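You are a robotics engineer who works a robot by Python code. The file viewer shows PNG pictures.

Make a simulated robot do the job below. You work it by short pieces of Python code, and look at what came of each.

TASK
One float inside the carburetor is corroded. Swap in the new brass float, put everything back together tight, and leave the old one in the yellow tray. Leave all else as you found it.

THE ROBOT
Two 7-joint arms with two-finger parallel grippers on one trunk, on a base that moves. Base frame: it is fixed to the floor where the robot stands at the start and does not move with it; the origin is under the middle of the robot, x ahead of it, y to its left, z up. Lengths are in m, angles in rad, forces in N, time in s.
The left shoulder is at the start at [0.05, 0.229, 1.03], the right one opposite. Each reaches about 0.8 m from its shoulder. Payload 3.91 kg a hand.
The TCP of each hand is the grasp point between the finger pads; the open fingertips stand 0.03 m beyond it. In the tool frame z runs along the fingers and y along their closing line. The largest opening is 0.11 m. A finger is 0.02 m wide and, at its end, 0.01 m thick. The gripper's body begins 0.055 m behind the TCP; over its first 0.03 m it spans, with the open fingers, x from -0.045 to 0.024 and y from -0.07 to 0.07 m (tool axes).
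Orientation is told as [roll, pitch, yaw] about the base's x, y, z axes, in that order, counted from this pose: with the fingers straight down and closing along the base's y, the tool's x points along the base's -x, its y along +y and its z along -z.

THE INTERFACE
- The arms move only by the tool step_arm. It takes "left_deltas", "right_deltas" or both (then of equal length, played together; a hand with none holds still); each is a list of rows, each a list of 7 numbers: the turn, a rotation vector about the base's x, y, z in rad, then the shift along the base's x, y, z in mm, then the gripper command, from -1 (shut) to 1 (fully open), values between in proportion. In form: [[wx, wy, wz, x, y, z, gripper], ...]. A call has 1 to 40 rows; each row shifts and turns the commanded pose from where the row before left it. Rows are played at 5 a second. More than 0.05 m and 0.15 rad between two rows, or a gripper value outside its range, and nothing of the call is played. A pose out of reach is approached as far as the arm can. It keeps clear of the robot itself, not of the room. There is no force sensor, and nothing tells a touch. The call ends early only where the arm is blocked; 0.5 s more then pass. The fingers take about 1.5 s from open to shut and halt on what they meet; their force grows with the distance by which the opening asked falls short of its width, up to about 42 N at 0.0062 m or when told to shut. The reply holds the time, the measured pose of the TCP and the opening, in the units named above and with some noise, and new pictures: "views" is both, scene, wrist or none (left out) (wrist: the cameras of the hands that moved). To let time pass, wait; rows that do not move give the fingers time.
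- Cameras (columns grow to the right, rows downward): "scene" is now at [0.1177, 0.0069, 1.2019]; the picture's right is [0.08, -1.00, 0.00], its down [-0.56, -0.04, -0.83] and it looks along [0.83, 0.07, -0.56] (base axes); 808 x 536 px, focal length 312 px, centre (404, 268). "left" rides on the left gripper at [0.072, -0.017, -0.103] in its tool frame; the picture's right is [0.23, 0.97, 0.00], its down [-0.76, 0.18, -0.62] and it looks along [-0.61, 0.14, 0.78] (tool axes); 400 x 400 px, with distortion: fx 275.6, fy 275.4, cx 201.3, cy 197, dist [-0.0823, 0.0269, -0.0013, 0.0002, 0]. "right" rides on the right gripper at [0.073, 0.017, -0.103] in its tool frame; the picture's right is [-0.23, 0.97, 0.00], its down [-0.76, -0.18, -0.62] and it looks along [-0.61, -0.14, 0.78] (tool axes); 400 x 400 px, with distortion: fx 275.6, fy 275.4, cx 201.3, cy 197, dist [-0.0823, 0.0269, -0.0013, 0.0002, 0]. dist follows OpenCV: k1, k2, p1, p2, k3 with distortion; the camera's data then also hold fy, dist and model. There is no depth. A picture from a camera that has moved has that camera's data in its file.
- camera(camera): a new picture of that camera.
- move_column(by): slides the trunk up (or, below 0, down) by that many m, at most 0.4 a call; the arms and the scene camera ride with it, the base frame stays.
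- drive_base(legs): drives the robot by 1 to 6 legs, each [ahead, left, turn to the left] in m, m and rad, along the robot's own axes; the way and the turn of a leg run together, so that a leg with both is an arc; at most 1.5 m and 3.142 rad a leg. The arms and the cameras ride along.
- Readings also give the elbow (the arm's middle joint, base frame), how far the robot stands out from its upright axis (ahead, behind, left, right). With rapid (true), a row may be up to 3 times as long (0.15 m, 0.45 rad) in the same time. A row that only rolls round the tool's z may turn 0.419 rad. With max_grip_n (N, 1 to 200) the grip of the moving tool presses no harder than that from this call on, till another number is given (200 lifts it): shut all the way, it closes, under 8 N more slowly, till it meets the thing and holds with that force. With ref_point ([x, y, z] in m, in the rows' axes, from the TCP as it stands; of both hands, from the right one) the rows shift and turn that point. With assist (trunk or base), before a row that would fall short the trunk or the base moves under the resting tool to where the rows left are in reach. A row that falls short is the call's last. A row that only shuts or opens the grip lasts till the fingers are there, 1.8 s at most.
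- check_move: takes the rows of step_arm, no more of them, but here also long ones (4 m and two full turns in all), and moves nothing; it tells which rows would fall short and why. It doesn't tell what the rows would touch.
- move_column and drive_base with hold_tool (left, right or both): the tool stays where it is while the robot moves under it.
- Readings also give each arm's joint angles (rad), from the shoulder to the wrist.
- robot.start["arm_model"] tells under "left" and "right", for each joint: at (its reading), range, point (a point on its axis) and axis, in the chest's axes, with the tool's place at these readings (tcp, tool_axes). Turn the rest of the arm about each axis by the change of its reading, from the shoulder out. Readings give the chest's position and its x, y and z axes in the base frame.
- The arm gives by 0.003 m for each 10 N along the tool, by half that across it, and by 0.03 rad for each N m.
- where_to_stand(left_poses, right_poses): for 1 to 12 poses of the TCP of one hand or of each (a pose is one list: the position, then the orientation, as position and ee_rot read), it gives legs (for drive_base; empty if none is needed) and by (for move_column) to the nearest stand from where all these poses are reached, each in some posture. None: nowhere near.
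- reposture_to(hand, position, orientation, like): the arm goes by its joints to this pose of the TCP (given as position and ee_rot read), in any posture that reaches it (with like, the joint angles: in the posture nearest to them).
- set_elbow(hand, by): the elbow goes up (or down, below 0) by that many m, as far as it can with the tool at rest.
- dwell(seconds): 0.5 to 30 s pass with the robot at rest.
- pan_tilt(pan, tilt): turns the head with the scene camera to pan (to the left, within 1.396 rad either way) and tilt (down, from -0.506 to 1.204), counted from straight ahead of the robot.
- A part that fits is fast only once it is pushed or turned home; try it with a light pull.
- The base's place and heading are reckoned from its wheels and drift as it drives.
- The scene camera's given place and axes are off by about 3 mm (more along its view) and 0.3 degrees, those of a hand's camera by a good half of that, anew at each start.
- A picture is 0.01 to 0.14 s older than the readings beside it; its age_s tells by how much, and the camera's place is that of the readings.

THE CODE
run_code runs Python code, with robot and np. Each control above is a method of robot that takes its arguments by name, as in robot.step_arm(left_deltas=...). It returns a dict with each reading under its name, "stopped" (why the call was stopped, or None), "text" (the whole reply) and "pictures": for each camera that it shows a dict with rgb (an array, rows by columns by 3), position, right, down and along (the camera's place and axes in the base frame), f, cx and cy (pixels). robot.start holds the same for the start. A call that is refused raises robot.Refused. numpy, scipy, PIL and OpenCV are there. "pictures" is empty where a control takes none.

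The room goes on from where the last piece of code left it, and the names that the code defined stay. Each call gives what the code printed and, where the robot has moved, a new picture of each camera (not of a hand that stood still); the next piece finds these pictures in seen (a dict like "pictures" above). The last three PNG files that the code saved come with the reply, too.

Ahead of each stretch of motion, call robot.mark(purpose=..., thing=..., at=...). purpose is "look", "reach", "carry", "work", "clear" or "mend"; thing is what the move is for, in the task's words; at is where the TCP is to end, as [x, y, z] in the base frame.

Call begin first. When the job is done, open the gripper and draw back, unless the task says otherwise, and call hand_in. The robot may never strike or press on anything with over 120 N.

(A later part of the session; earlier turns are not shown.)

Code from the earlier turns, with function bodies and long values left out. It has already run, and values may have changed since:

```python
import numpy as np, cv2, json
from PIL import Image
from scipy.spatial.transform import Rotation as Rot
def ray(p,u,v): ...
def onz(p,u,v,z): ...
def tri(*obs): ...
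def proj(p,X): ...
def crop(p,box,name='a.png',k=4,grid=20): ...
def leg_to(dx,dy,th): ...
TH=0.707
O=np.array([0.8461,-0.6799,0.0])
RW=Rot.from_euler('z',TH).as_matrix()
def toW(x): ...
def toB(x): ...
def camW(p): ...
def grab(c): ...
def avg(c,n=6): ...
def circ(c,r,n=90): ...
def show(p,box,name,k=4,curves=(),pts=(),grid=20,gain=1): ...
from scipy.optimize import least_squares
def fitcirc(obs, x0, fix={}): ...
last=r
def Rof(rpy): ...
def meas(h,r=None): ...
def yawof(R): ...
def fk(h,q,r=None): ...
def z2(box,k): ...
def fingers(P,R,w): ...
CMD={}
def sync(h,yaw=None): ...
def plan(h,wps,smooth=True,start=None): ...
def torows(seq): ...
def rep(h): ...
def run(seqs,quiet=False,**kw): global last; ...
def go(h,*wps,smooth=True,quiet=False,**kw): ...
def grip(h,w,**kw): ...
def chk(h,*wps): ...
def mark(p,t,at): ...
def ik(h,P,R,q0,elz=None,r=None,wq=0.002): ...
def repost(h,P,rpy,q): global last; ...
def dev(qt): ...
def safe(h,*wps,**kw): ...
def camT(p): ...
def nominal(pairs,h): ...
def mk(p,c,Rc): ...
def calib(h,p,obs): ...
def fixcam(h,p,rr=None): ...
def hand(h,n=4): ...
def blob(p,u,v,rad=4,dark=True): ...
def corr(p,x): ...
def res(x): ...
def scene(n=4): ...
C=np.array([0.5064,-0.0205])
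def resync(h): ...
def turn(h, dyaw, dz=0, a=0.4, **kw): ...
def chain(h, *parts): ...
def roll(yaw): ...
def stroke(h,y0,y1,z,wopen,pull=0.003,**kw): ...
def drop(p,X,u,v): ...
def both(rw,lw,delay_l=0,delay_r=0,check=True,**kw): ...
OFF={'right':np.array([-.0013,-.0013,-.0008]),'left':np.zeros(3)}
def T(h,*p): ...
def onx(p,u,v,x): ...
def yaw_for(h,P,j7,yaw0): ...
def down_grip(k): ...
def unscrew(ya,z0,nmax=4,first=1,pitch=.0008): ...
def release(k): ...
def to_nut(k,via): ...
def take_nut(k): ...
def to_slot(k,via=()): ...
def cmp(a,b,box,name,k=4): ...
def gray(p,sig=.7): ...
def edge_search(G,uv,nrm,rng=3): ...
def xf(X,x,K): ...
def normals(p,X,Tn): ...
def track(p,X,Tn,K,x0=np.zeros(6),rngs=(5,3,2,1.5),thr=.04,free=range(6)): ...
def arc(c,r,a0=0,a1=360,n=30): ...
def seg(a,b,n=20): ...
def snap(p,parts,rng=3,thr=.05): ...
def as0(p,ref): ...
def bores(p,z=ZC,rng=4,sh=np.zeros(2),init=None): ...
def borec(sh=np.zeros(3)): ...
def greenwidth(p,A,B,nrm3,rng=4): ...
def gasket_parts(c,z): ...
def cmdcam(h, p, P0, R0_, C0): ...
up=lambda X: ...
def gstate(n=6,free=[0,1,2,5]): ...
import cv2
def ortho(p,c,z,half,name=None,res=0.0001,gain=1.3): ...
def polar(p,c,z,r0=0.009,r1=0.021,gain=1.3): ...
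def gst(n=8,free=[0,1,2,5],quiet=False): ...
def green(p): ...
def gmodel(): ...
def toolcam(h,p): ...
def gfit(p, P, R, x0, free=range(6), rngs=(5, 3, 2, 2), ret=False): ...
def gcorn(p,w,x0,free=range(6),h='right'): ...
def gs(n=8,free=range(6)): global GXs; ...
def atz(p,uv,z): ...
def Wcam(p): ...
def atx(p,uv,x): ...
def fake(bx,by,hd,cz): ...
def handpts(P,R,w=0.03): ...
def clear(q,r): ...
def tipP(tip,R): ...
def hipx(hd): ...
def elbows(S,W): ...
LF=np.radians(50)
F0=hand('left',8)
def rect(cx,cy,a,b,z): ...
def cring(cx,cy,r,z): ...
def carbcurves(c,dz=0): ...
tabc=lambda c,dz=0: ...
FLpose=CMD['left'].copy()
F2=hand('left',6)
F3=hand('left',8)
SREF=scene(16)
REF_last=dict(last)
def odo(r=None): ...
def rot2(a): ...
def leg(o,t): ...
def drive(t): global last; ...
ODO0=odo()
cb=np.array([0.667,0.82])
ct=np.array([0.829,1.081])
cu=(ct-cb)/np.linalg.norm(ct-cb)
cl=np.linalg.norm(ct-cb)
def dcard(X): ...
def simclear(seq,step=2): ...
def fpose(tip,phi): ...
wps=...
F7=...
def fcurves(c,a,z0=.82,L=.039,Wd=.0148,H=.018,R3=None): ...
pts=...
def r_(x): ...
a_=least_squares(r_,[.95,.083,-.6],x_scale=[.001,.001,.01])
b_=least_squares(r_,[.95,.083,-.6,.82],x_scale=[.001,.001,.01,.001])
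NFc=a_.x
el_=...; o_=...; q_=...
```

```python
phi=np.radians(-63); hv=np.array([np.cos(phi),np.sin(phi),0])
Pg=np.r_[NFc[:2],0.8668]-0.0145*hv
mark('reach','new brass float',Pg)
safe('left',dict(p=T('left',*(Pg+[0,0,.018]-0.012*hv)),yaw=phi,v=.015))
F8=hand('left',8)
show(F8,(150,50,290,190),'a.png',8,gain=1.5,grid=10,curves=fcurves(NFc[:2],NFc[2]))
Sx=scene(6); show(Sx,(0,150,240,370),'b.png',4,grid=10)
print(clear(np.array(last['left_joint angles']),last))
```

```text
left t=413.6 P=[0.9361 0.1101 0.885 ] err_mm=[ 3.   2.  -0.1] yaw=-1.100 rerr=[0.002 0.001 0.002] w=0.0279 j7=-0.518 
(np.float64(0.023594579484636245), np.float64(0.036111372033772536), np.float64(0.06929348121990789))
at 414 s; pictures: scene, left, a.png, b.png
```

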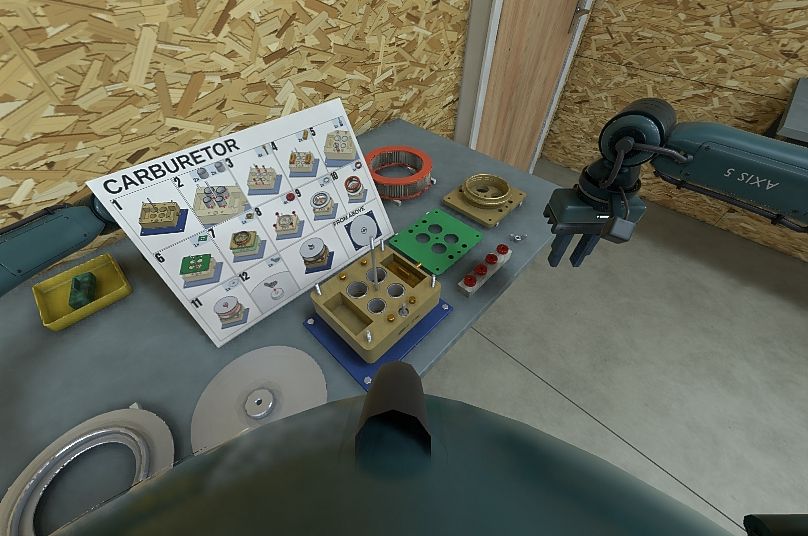

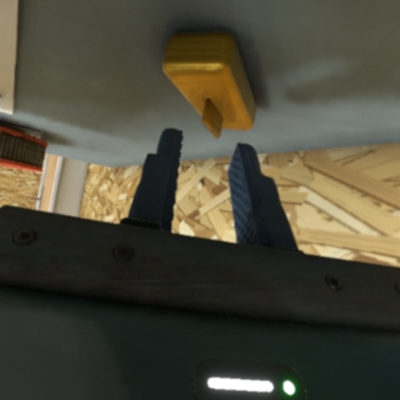

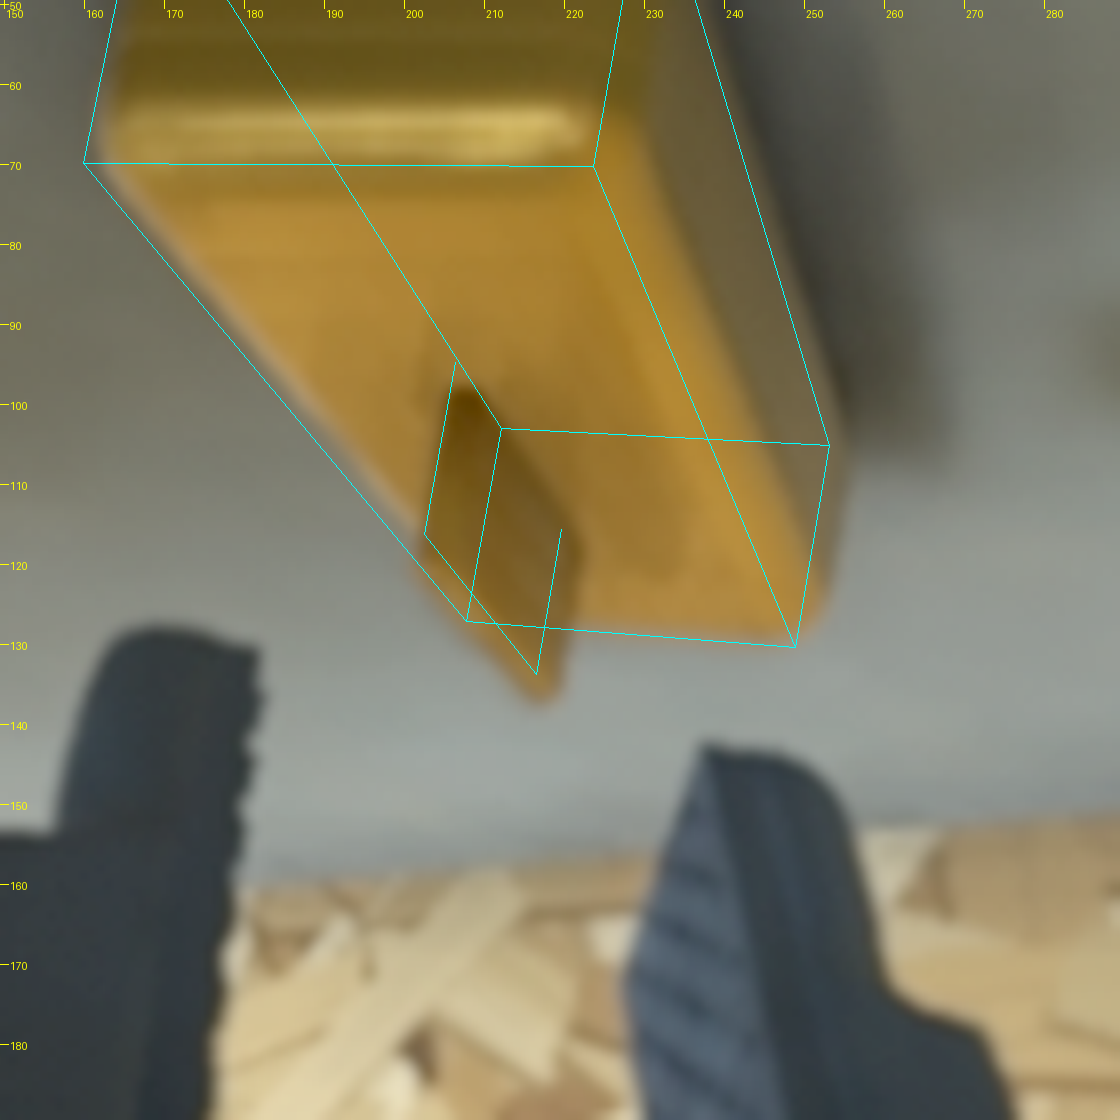

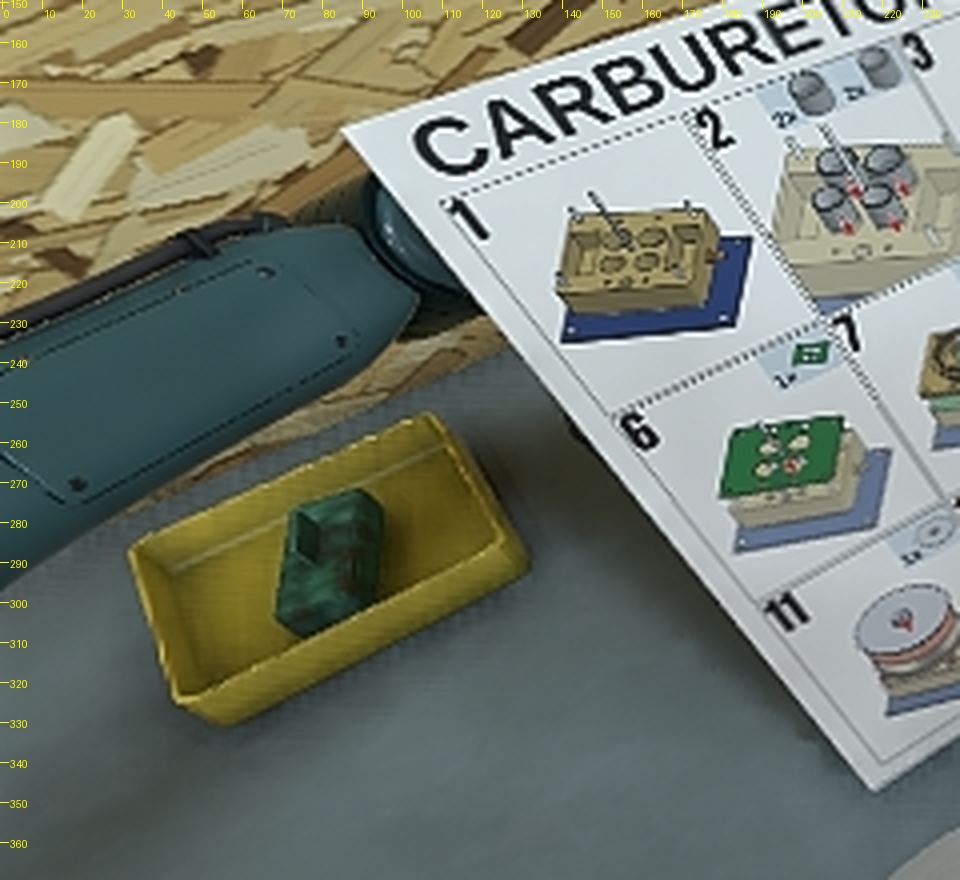

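```python
Pg2=Pg+[0.0006,0.0003,0]
go('left',dict(p=T('left',*(Pg2+[0,0,.008])),v=.009),dict(p=T('left',*Pg2),v=.005))
grip('left',0.0,max_grip_n=25)
F9=hand('left',8)
cmp(F3,F9,(150,30,300,190),'a.png',7)
show(F9,(150,30,300,190),'b.png',7,gain=1.4,grid=10)
```

```text
left t=415.1 P=[0.9437 0.0989 0.8653] err_mm=[ 4.6  1.2 -1.8] yaw=-1.100 rerr=[0.001 0.    0.001] w=0.0279 j7=-0.604 
left t=416.2 P=[0.9439 0.0992 0.8655] err_mm=[ 4.8  1.5 -1.6] yaw=-1.100 rerr=[0.001 0.    0.001] w=0.0024 j7=-0.606
at 416 s; pictures: scene, left, a.png, b.png
```

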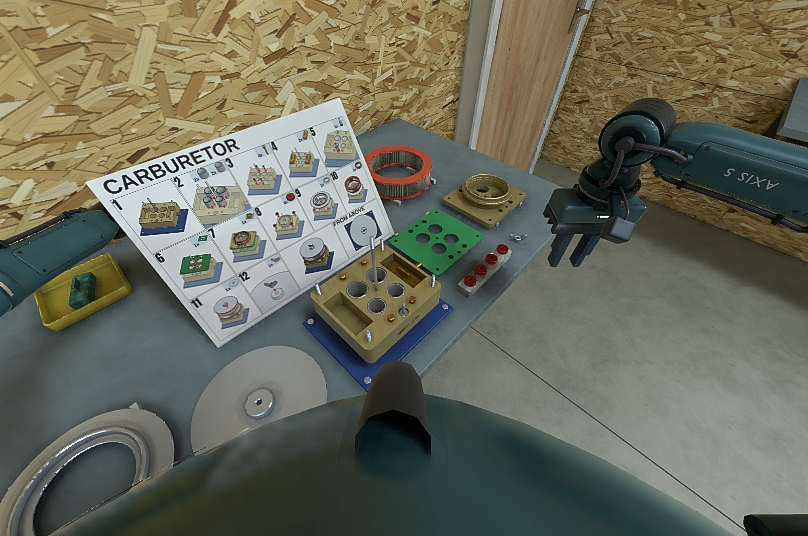

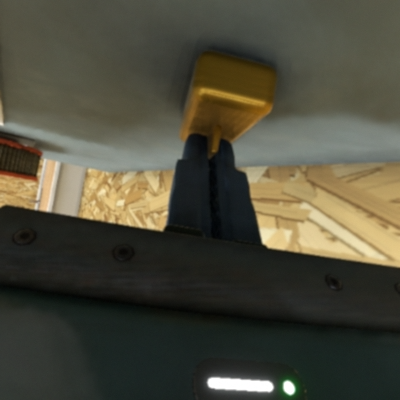

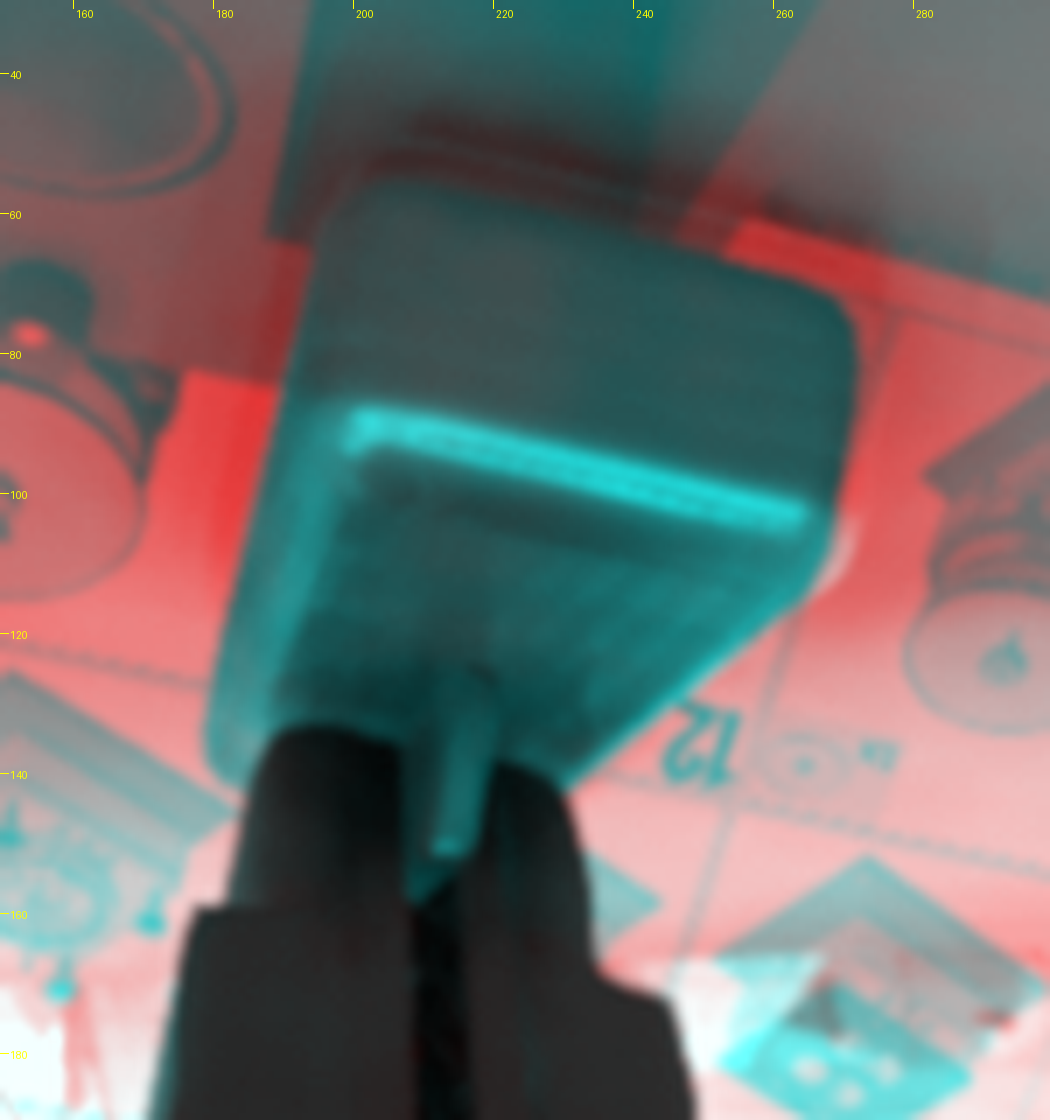

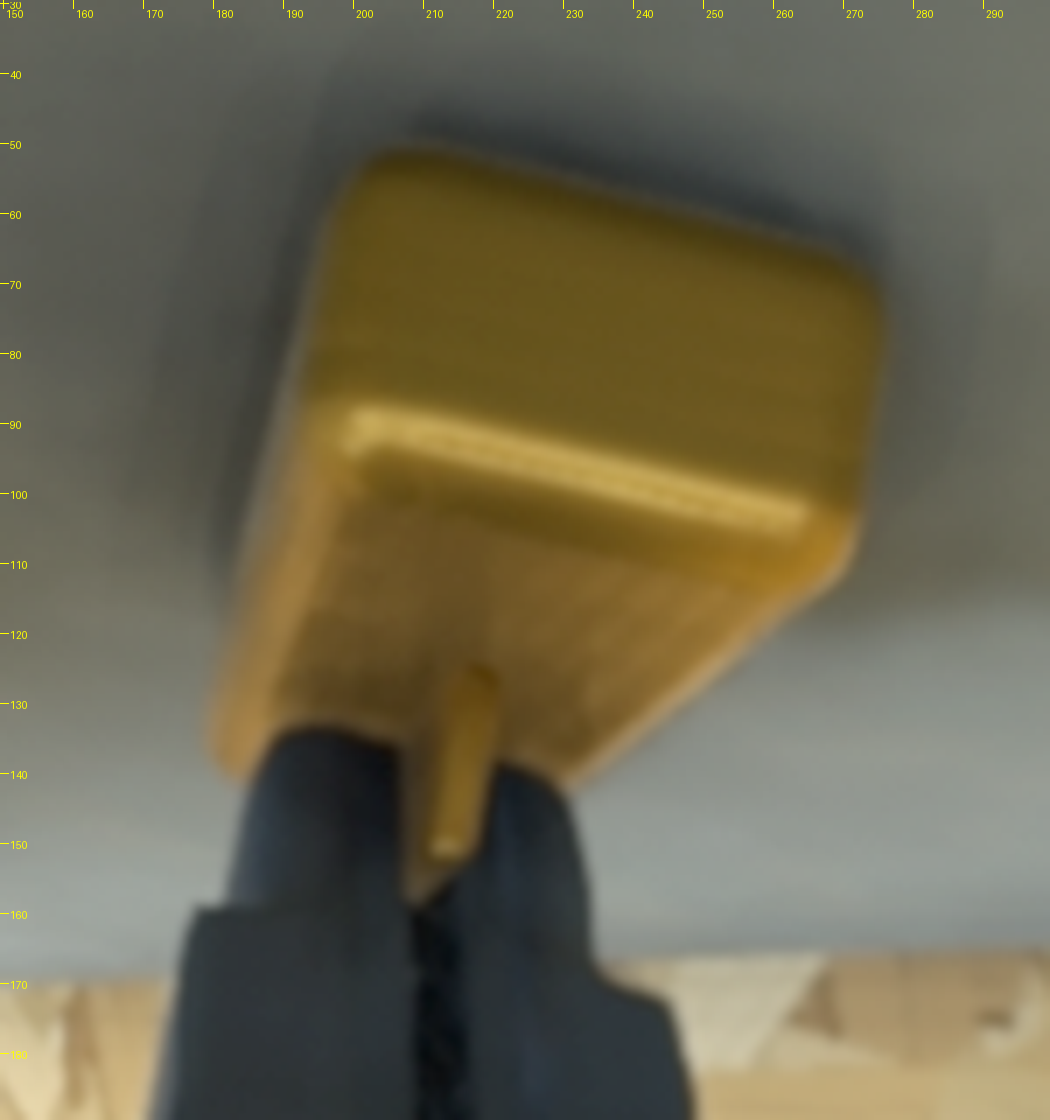

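```python
wps=[dict(d=[0,0,.015],v=.008),dict(p=fpose([0.938,0.155,0.895],-61),yaw=np.radians(-61),v=.022),dict(p=fpose([0.935,0.26,0.925],-48),yaw=np.radians(-48),v=.03),dict(p=fpose([0.875,0.325,0.945],-35),yaw=np.radians(-35),v=.03)]
o_,q_,el_=simclear(plan('left',wps)); print(o_.min(0),o_[:,0].max())
assert o_[:,1:].min()>0.015
mark('carry','new brass float',wps[-1]['p']+OFF['left'])
safe('left',*wps)
F10=hand('left',6); cmp(F9,F10,(150,30,300,190),'a.png',4)
assert last['left_width']>0.0012
mark('carry','new brass float',[0.53,0.53,0.965])
drive(ODO0)
SR=scene(16)
cmp(SREF,SR,(200,100,720,420),'b.png',3)
print(last['chest position'],REF_last['chest position'])
```

```text
[0.    0.022 0.035 0.037] 0.0
left t=419.9 P=[0.8571 0.3381 0.9645] err_mm=[ 4.9  1.5 -0.1] yaw=-0.611 rerr=[-0.002  0.002 -0.003] w=0.0024 j7=0.894 
leg [ 0.027 -0.277  0.787]
None clock: 423.0 | left_position: [0.9114, 0.0708, 0.9644] | left_ee_rot: [-0.002, -0.871, 0.857] | left_width: 0.0024 | left_joint angles: [0.888, 1.812, -1.307, 1.948, 0.857, -0.384, 0.89] | left_elbow: [0.5888, 
odo [ 0.1739  0.261  -0.778 ] -> [ 0.1012  0.0042 -0.022 ]
left t=423.0 P=[0.5373 0.5284 0.9644] err_mm=[-5.5  3.8 -0.2] yaw=0.145 rerr=[-0.002  0.001  0.003] w=0.0024 j7=0.89 
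right t=423.0 P=[ 0.5537 -0.2762  0.9685] err_mm=[-2.1  4.8 -1.5] yaw=-0.031 rerr=[-0.002  0.003  0.008] w=0.0259 j7=-2.321 
[0.9207, -0.6126, 1.173] [0.9224, -0.6181, 1.1855]
at 423 s; pictures: scene, right, left, a.png, b.png
```

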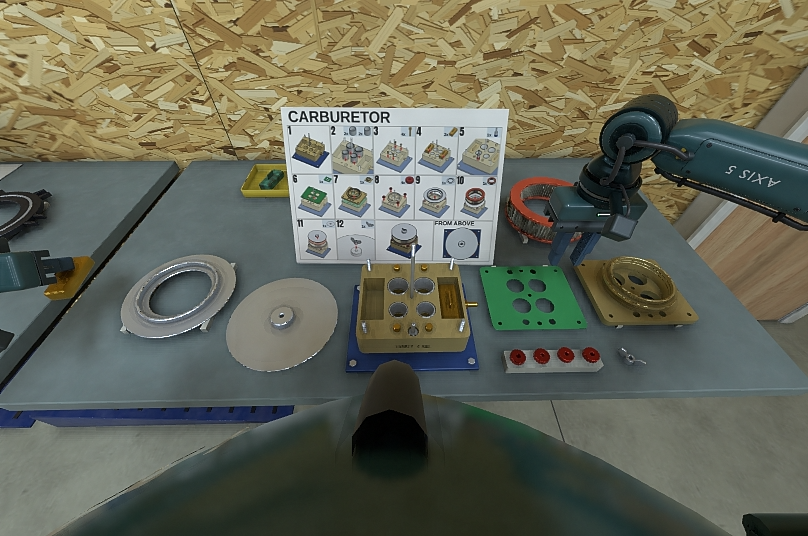

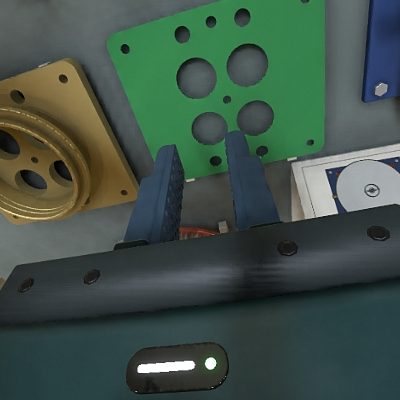

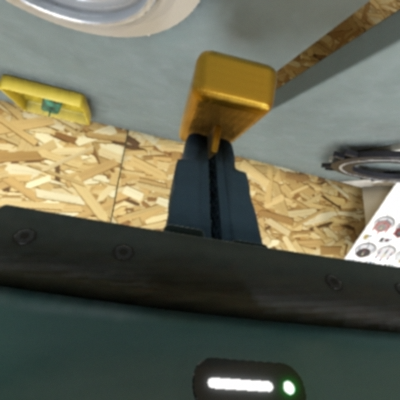

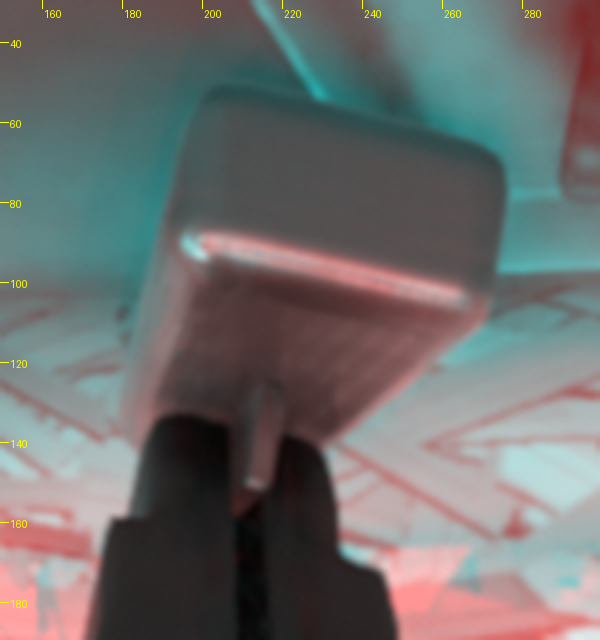

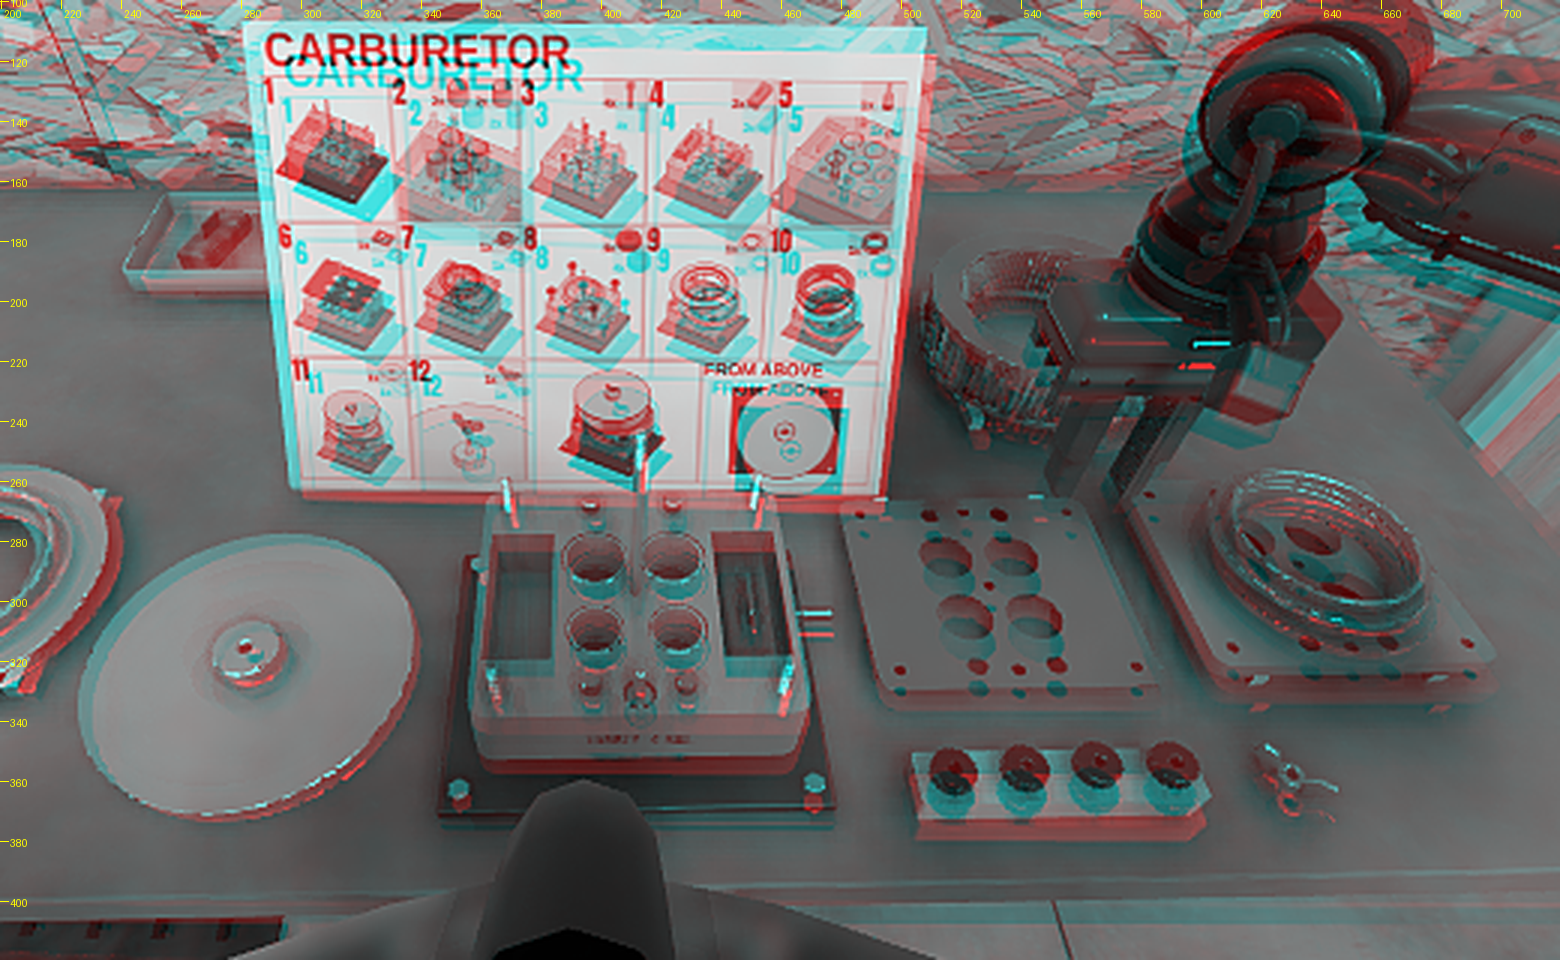

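```python
def patch(p,c,z,half,res=0.0005):
    return cv2.cvtColor(ortho(p,c,z,half,res=res,gain=1),cv2.COLOR_RGB2GRAY).astype(np.float32)
def shift(a,b,c,z,half,m=0.02,res=0.0005):
    A=patch(a,c,z,half,res); B=patch(b,c,z,half+m,res)
    r=cv2.matchTemplate(B,A,cv2.TM_CCOEFF_NORMED); i,j=np.unravel_index(r.argmax(),r.shape)
    if not(0<i<r.shape[0]-1 and 0<j<r.shape[1]-1): return np.array([np.nan,np.nan]),0
    di=.5*(r[i-1,j]-r[i+1,j])/(r[i-1,j]-2*r[i,j]+r[i+1,j]); dj=.5*(r[i,j-1]-r[i,j+1])/(r[i,j-1]-2*r[i,j]+r[i,j+1])
    n=(r.shape[0]-1)/2; return -np.array([i+di-n,j+dj-n])*res,float(r.max())
sites=[((C[0]-.024,C[1]),.904,.04),((C[0],C[1]+.06),.904,.03),((C[0]+.03,C[1]-.04),.904,.03),((0.55,-0.255),.8295,.055),((0.427,-0.25),.848,.04),((0.429,-0.386),.825,.025),((0.52,0.215),.838,.03),((0.58,0.42),.845,.1),((0.43,0.08),.83,.015),((0.43,-0.12),.83,.015),((0.51,-0.455),.842,.03)]
def register(a,b):
    A=[];B=[]
    for c,z,h in sites:
        d,sc=shift(a,b,np.array(c),z,h); print(np.round(c,3),np.round(d*1000,1),round(sc,2))
        if sc>.8: A.append(c); B.append(np.array(c)+d)
    A=np.array(A);B=np.array(B)
    o=least_squares(lambda x:((A-C)@rot2(x[2]).T+C+x[:2]-B).ravel(),[0,0,0],loss='soft_l1',f_scale=.0005,x_scale=[.001,.001,.003]); print('shift at C, turn',o.x,np.round(o.fun*1000,1)); return o.x
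xr=register(SREF,SR)
print(O,TH,RW)
```

```text
[ 0.482 -0.02 ] [ 5.  -3.4] 0.86
[0.506 0.039] [ 4.7 -3.4] 0.93
[ 0.536 -0.06 ] [ 4.9 -3.5] 0.95
[ 0.55  -0.255] [ 4.  -3.6] 0.96
[ 0.427 -0.25 ] [ 3.8 -3.2] 0.96
[ 0.429 -0.386] [ 4.1 -3.2] 0.76
[0.52  0.215] [ 5.9 -3.4] 0.86
[0.58 0.42] [ 6.8 -3.9] 0.92
[0.43 0.08] [ 5.1 -3.3] 0.95
[ 0.43 -0.12] [ 4.6 -3.1] 0.89
[ 0.51  -0.455] [ 4.2 -3.7] 0.81
shift at C, turn [ 0.0049 -0.0035 -0.0035] [-0.   0.   0.4 -0.1 -0.1 -0.   0.1 -0.1  0.3 -0.  -0.1 -0.1 -0.3  0.1  0.2  0.1 -0.  -0.1 -0.7  0.2]
[ 0.8461 -0.6799  0.    ] 0.707 [[ 0.7603 -0.6496  0.    ]
 [ 0.6496  0.7603  0.    ]
 [ 0.      0.      1.    ]]
at 423 s; pictures: none, as the robot has not moved
```

```python
O_old,TH_old,RW_old=O.copy(),TH,RW.copy()
O=O+RW@np.r_[C+xr[:2]-rot2(xr[2])@C,0]; TH=TH+xr[2]; RW=Rot.from_euler('z',TH).as_matrix()
OFF['right']=np.array([-0.0017,-0.0006,-0.0002]); OFF['left']=np.zeros(3)
for h in CMD:
    P,R=meas(h); CMD[h][:3]=P-OFF[h]
    e=Rot.from_matrix(R@Rof(CMD[h][3:6]).T).as_rotvec(); CMD[h][5]+=e[2]-(0.001 if h=='left' else -0.0015); rep(h)
SR=scene(12); xr2=register(SREF,SR); print(odo())
# float in hand: silhouettes of old and new in the tool frame
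F11=hand('left',10)
show(F3,(170,45,285,160),'a.png',9,gain=1.5,grid=10); show(F11,(170,45,285,160),'b.png',9,gain=1.2,grid=10)
```

```text
left t=423.0 P=[0.5304 0.5319 0.9644] err_mm=[0. 0. 0.] yaw=0.151 rerr=[-0.002  0.001  0.001] w=0.0024 j7=0.89 
right t=423.0 P=[ 0.5497 -0.2725  0.9685] err_mm=[-1.7 -0.6 -0.2] yaw=-0.018 rerr=[-0.002  0.003 -0.001] w=0.0259 j7=-2.321 
[ 0.482 -0.02 ] [ 0. -0.] 0.86
[0.506 0.039] [-0.4  0.1] 0.93
[ 0.536 -0.06 ] [ 0. -0.] 0.96
[ 0.55  -0.255] [-0.  0.] 0.96
[ 0.427 -0.25 ] [-0.3  0.1] 0.96
[ 0.429 -0.386] [0.4 0.1] 0.77
[0.52  0.215] [0.1 0.2] 0.86
[0.58 0.42] [ 0.3 -0.2] 0.93
[0.43 0.08] [-0.1 -0.2] 0.95
[ 0.43 -0.12] [0.  0.1] 0.89
[ 0.51  -0.455] [ 0.8 -0. ] 0.8
shift at C, turn [0. 0. 0.] [-0.   0.   0.4 -0.1 -0.   0.   0.1 -0.   0.3 -0.1 -0.1 -0.2 -0.3  0.2  0.1  0.2 -0.  -0.1 -0.8  0. ]
[ 0.0961  0.0062 -0.0185]
at 423 s; pictures: a.png, b.png
```

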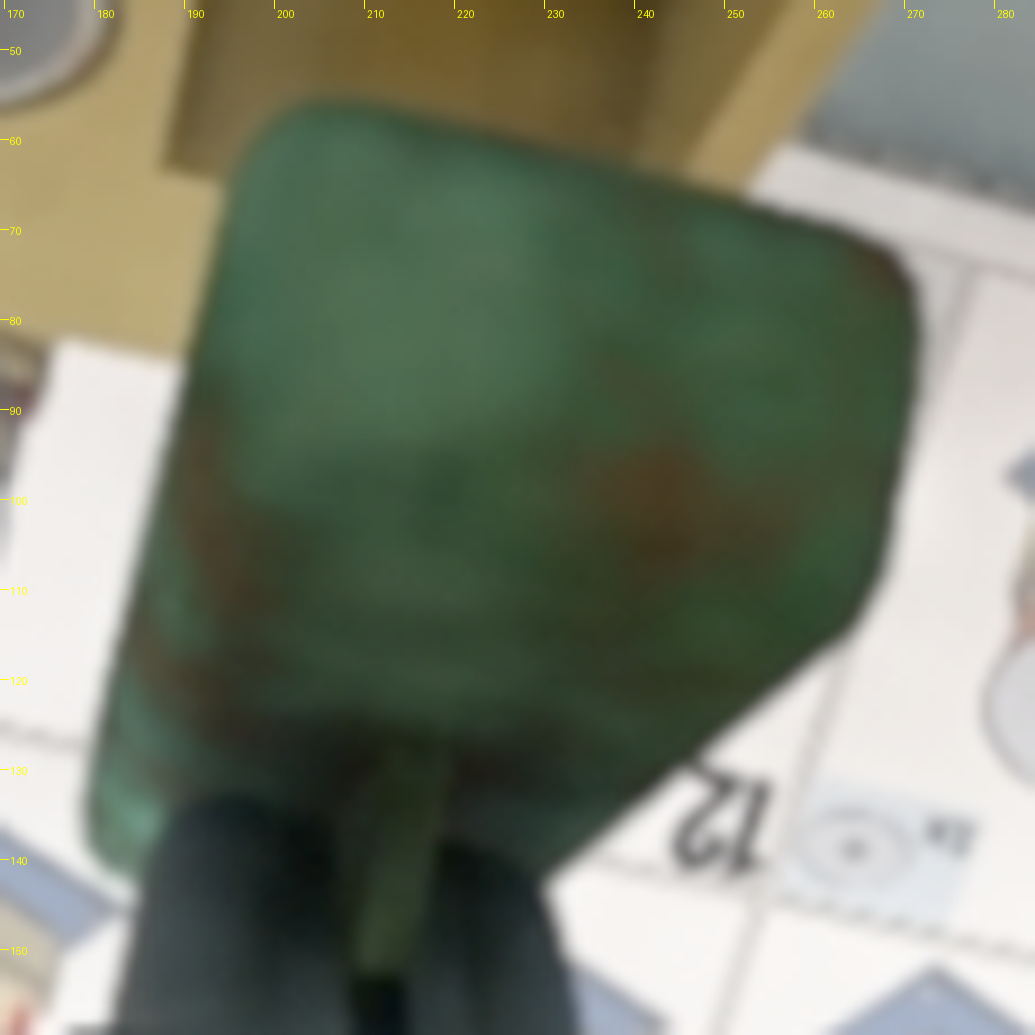

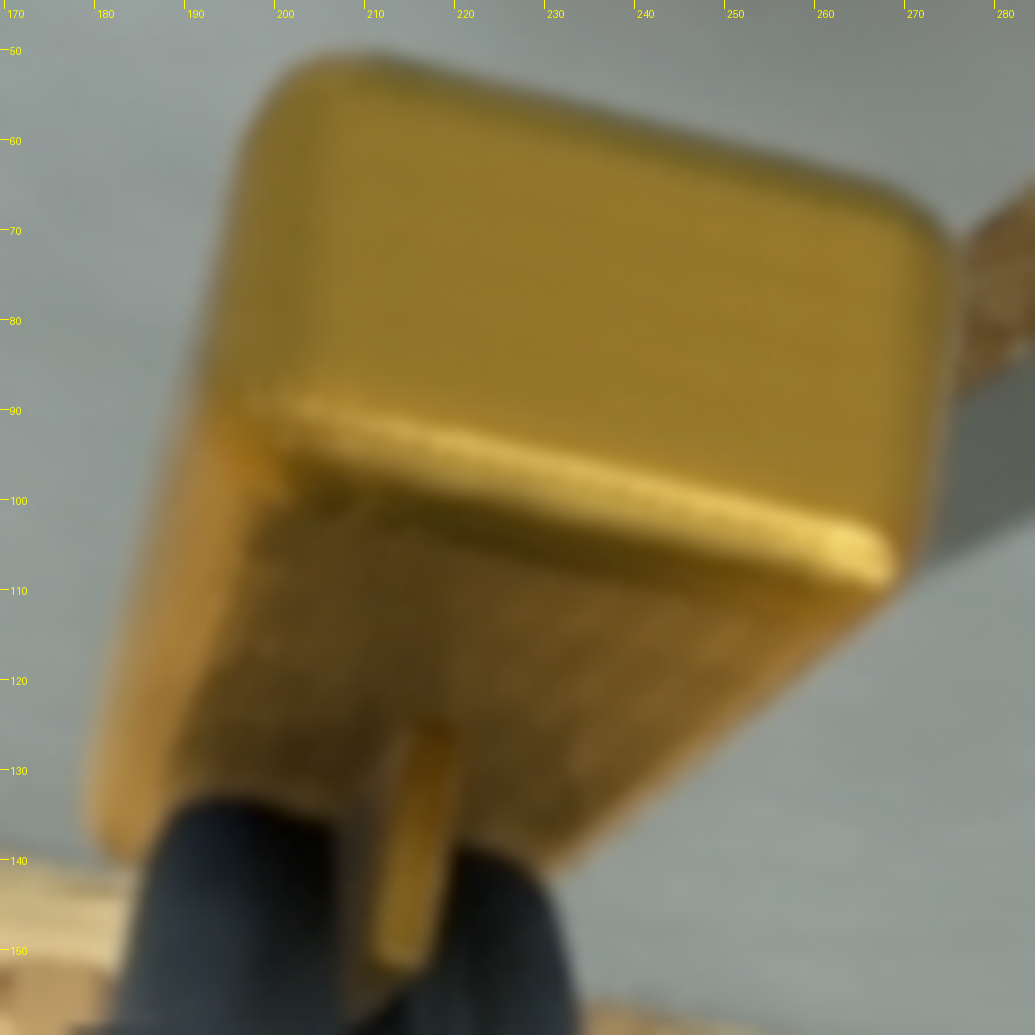

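```python
FLn=FLpose[:3]+[0.0028,-0.0002,0.0003]
mark('carry','new brass float',FLn)
safe('left',dict(p=[0.575,0.38,0.98],yaw=0.1,v=0.045),dict(p=[0.565,0.19,0.99],yaw=0.03,v=0.048),dict(p=FLn+[0.008,0.025,0.066],yaw=0,v=0.035),dict(p=FLn+[0,0,0.045],v=0.015))
F12=hand('left',10)
show(F12,(60,0,330,170),'a.png',5,curves=carbcurves(C+[.0014,-.0001]),gain=1.5,grid=10)
cmp(F0,F12,(0,0,330,170),'b.png',4)
```

```text
left t=426.6 P=[0.4947 0.0445 0.9632] err_mm=[-0.8  1.7 -0.4] yaw=0.000 rerr=[-0.004  0.002 -0.001] w=0.0024 j7=1.545
at 427 s; pictures: scene, left, a.png, b.png
```

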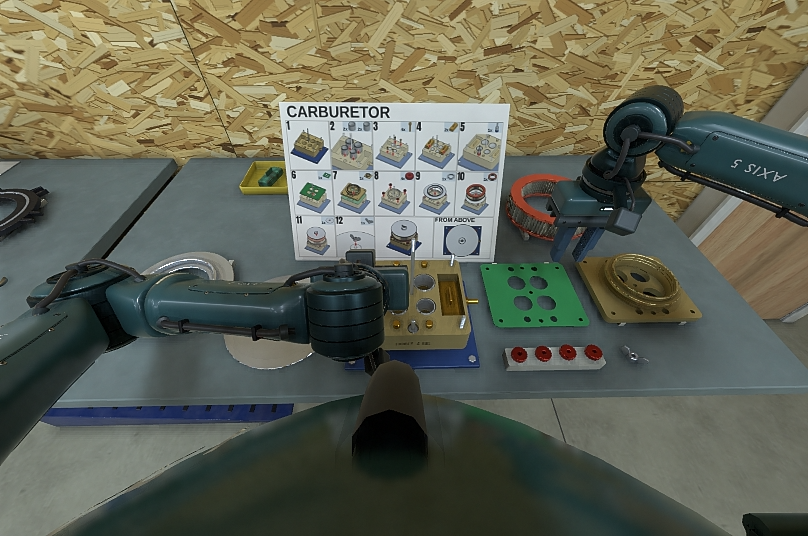

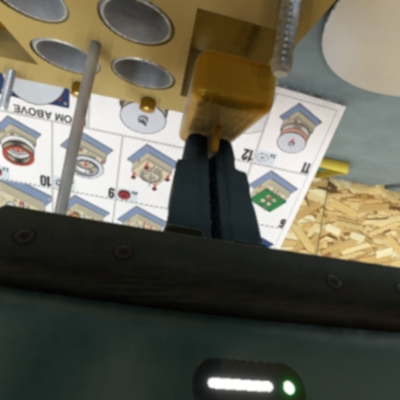

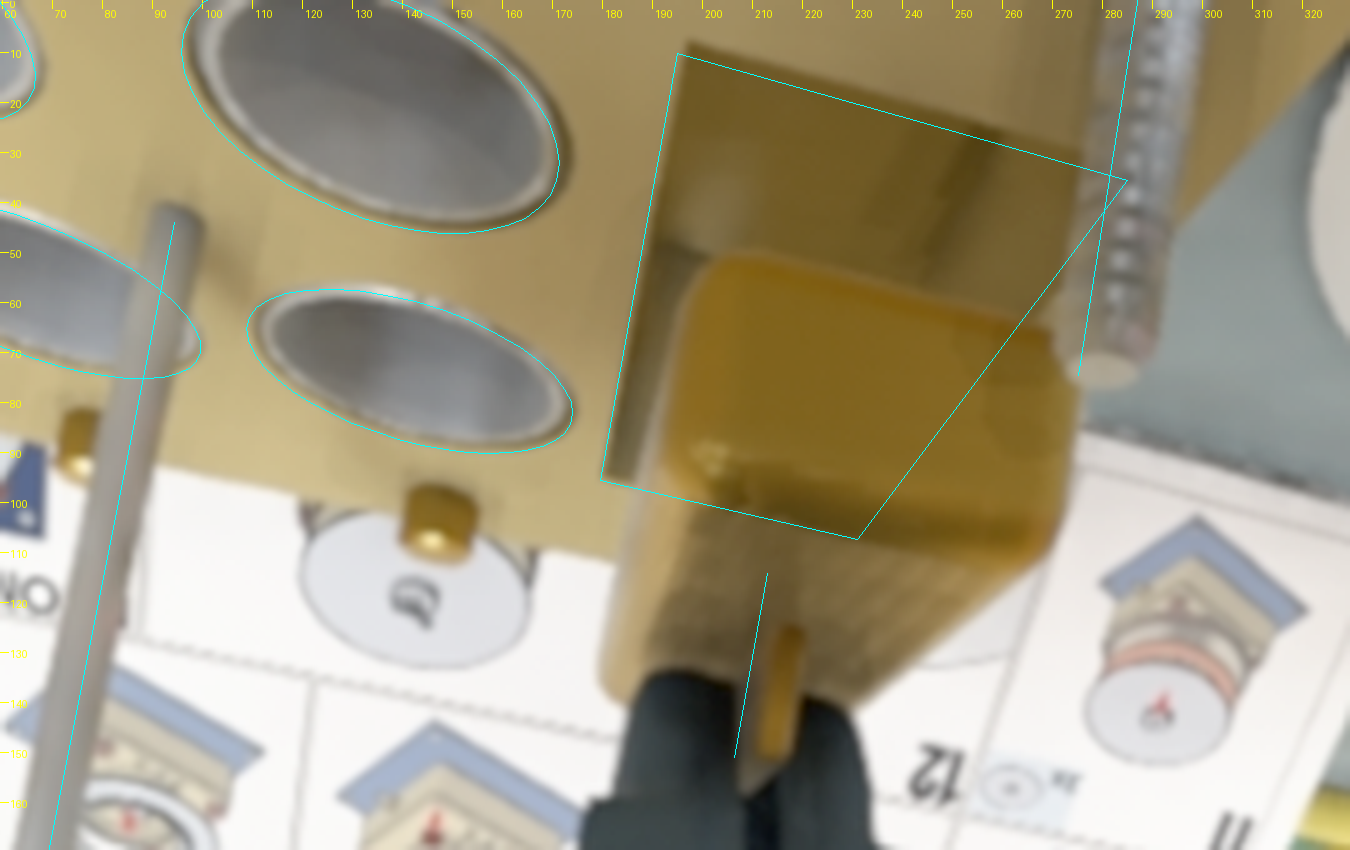

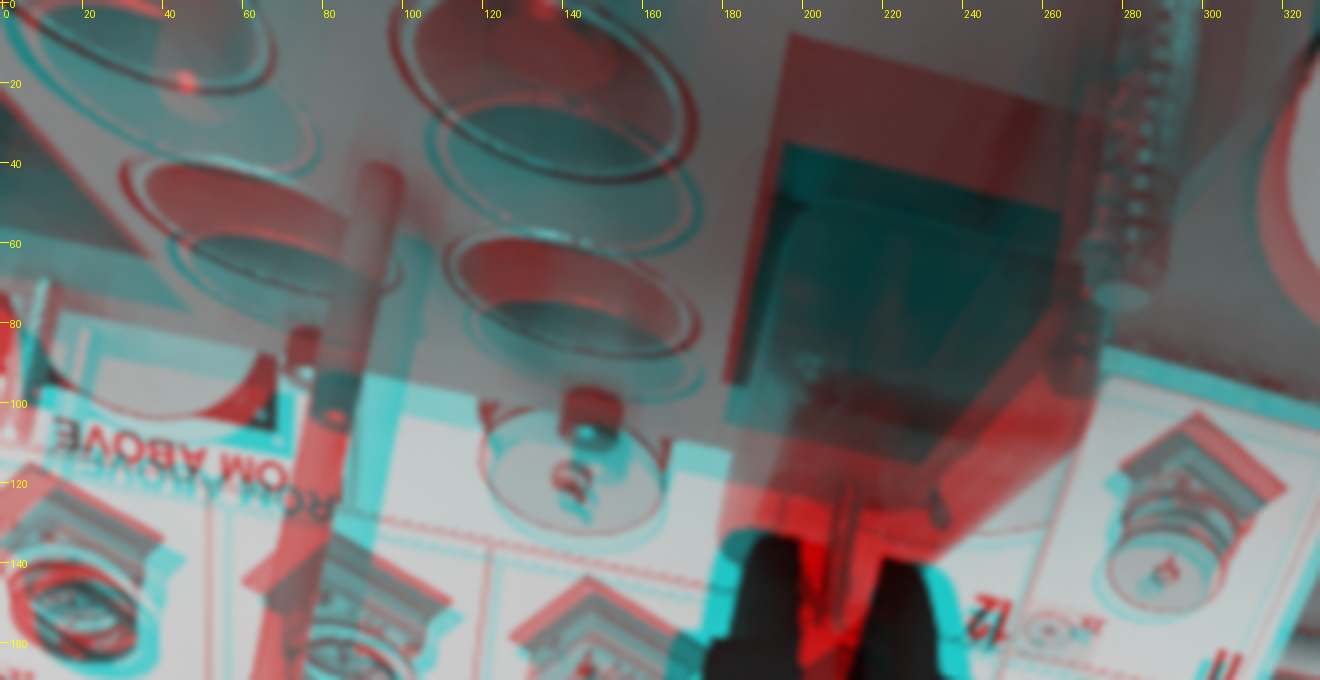

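```python
tg_=FLn+[0,-0.0017,0]
go('left',dict(p=tg_+[0,0,0.036],v=.006),dict(p=tg_+[0,0,0.006],v=.006),dict(p=tg_+[0,0,-0.0003],v=.003))
F13=hand('left',8)
cmp(F2,F13,(60,70,330,240),'a.png',5); show(F13,(60,70,330,240),'b.png',5,gain=1.6,curves=carbcurves(C+[.0003,.0004]))
```

```text
left t=429.2 P=[0.4955 0.042  0.9188] err_mm=[-0.   0.9  0.5] yaw=0.000 rerr=[-0.004  0.002 -0.001] w=0.0024 j7=1.574
at 429 s; pictures: scene, left, a.png, b.png
```

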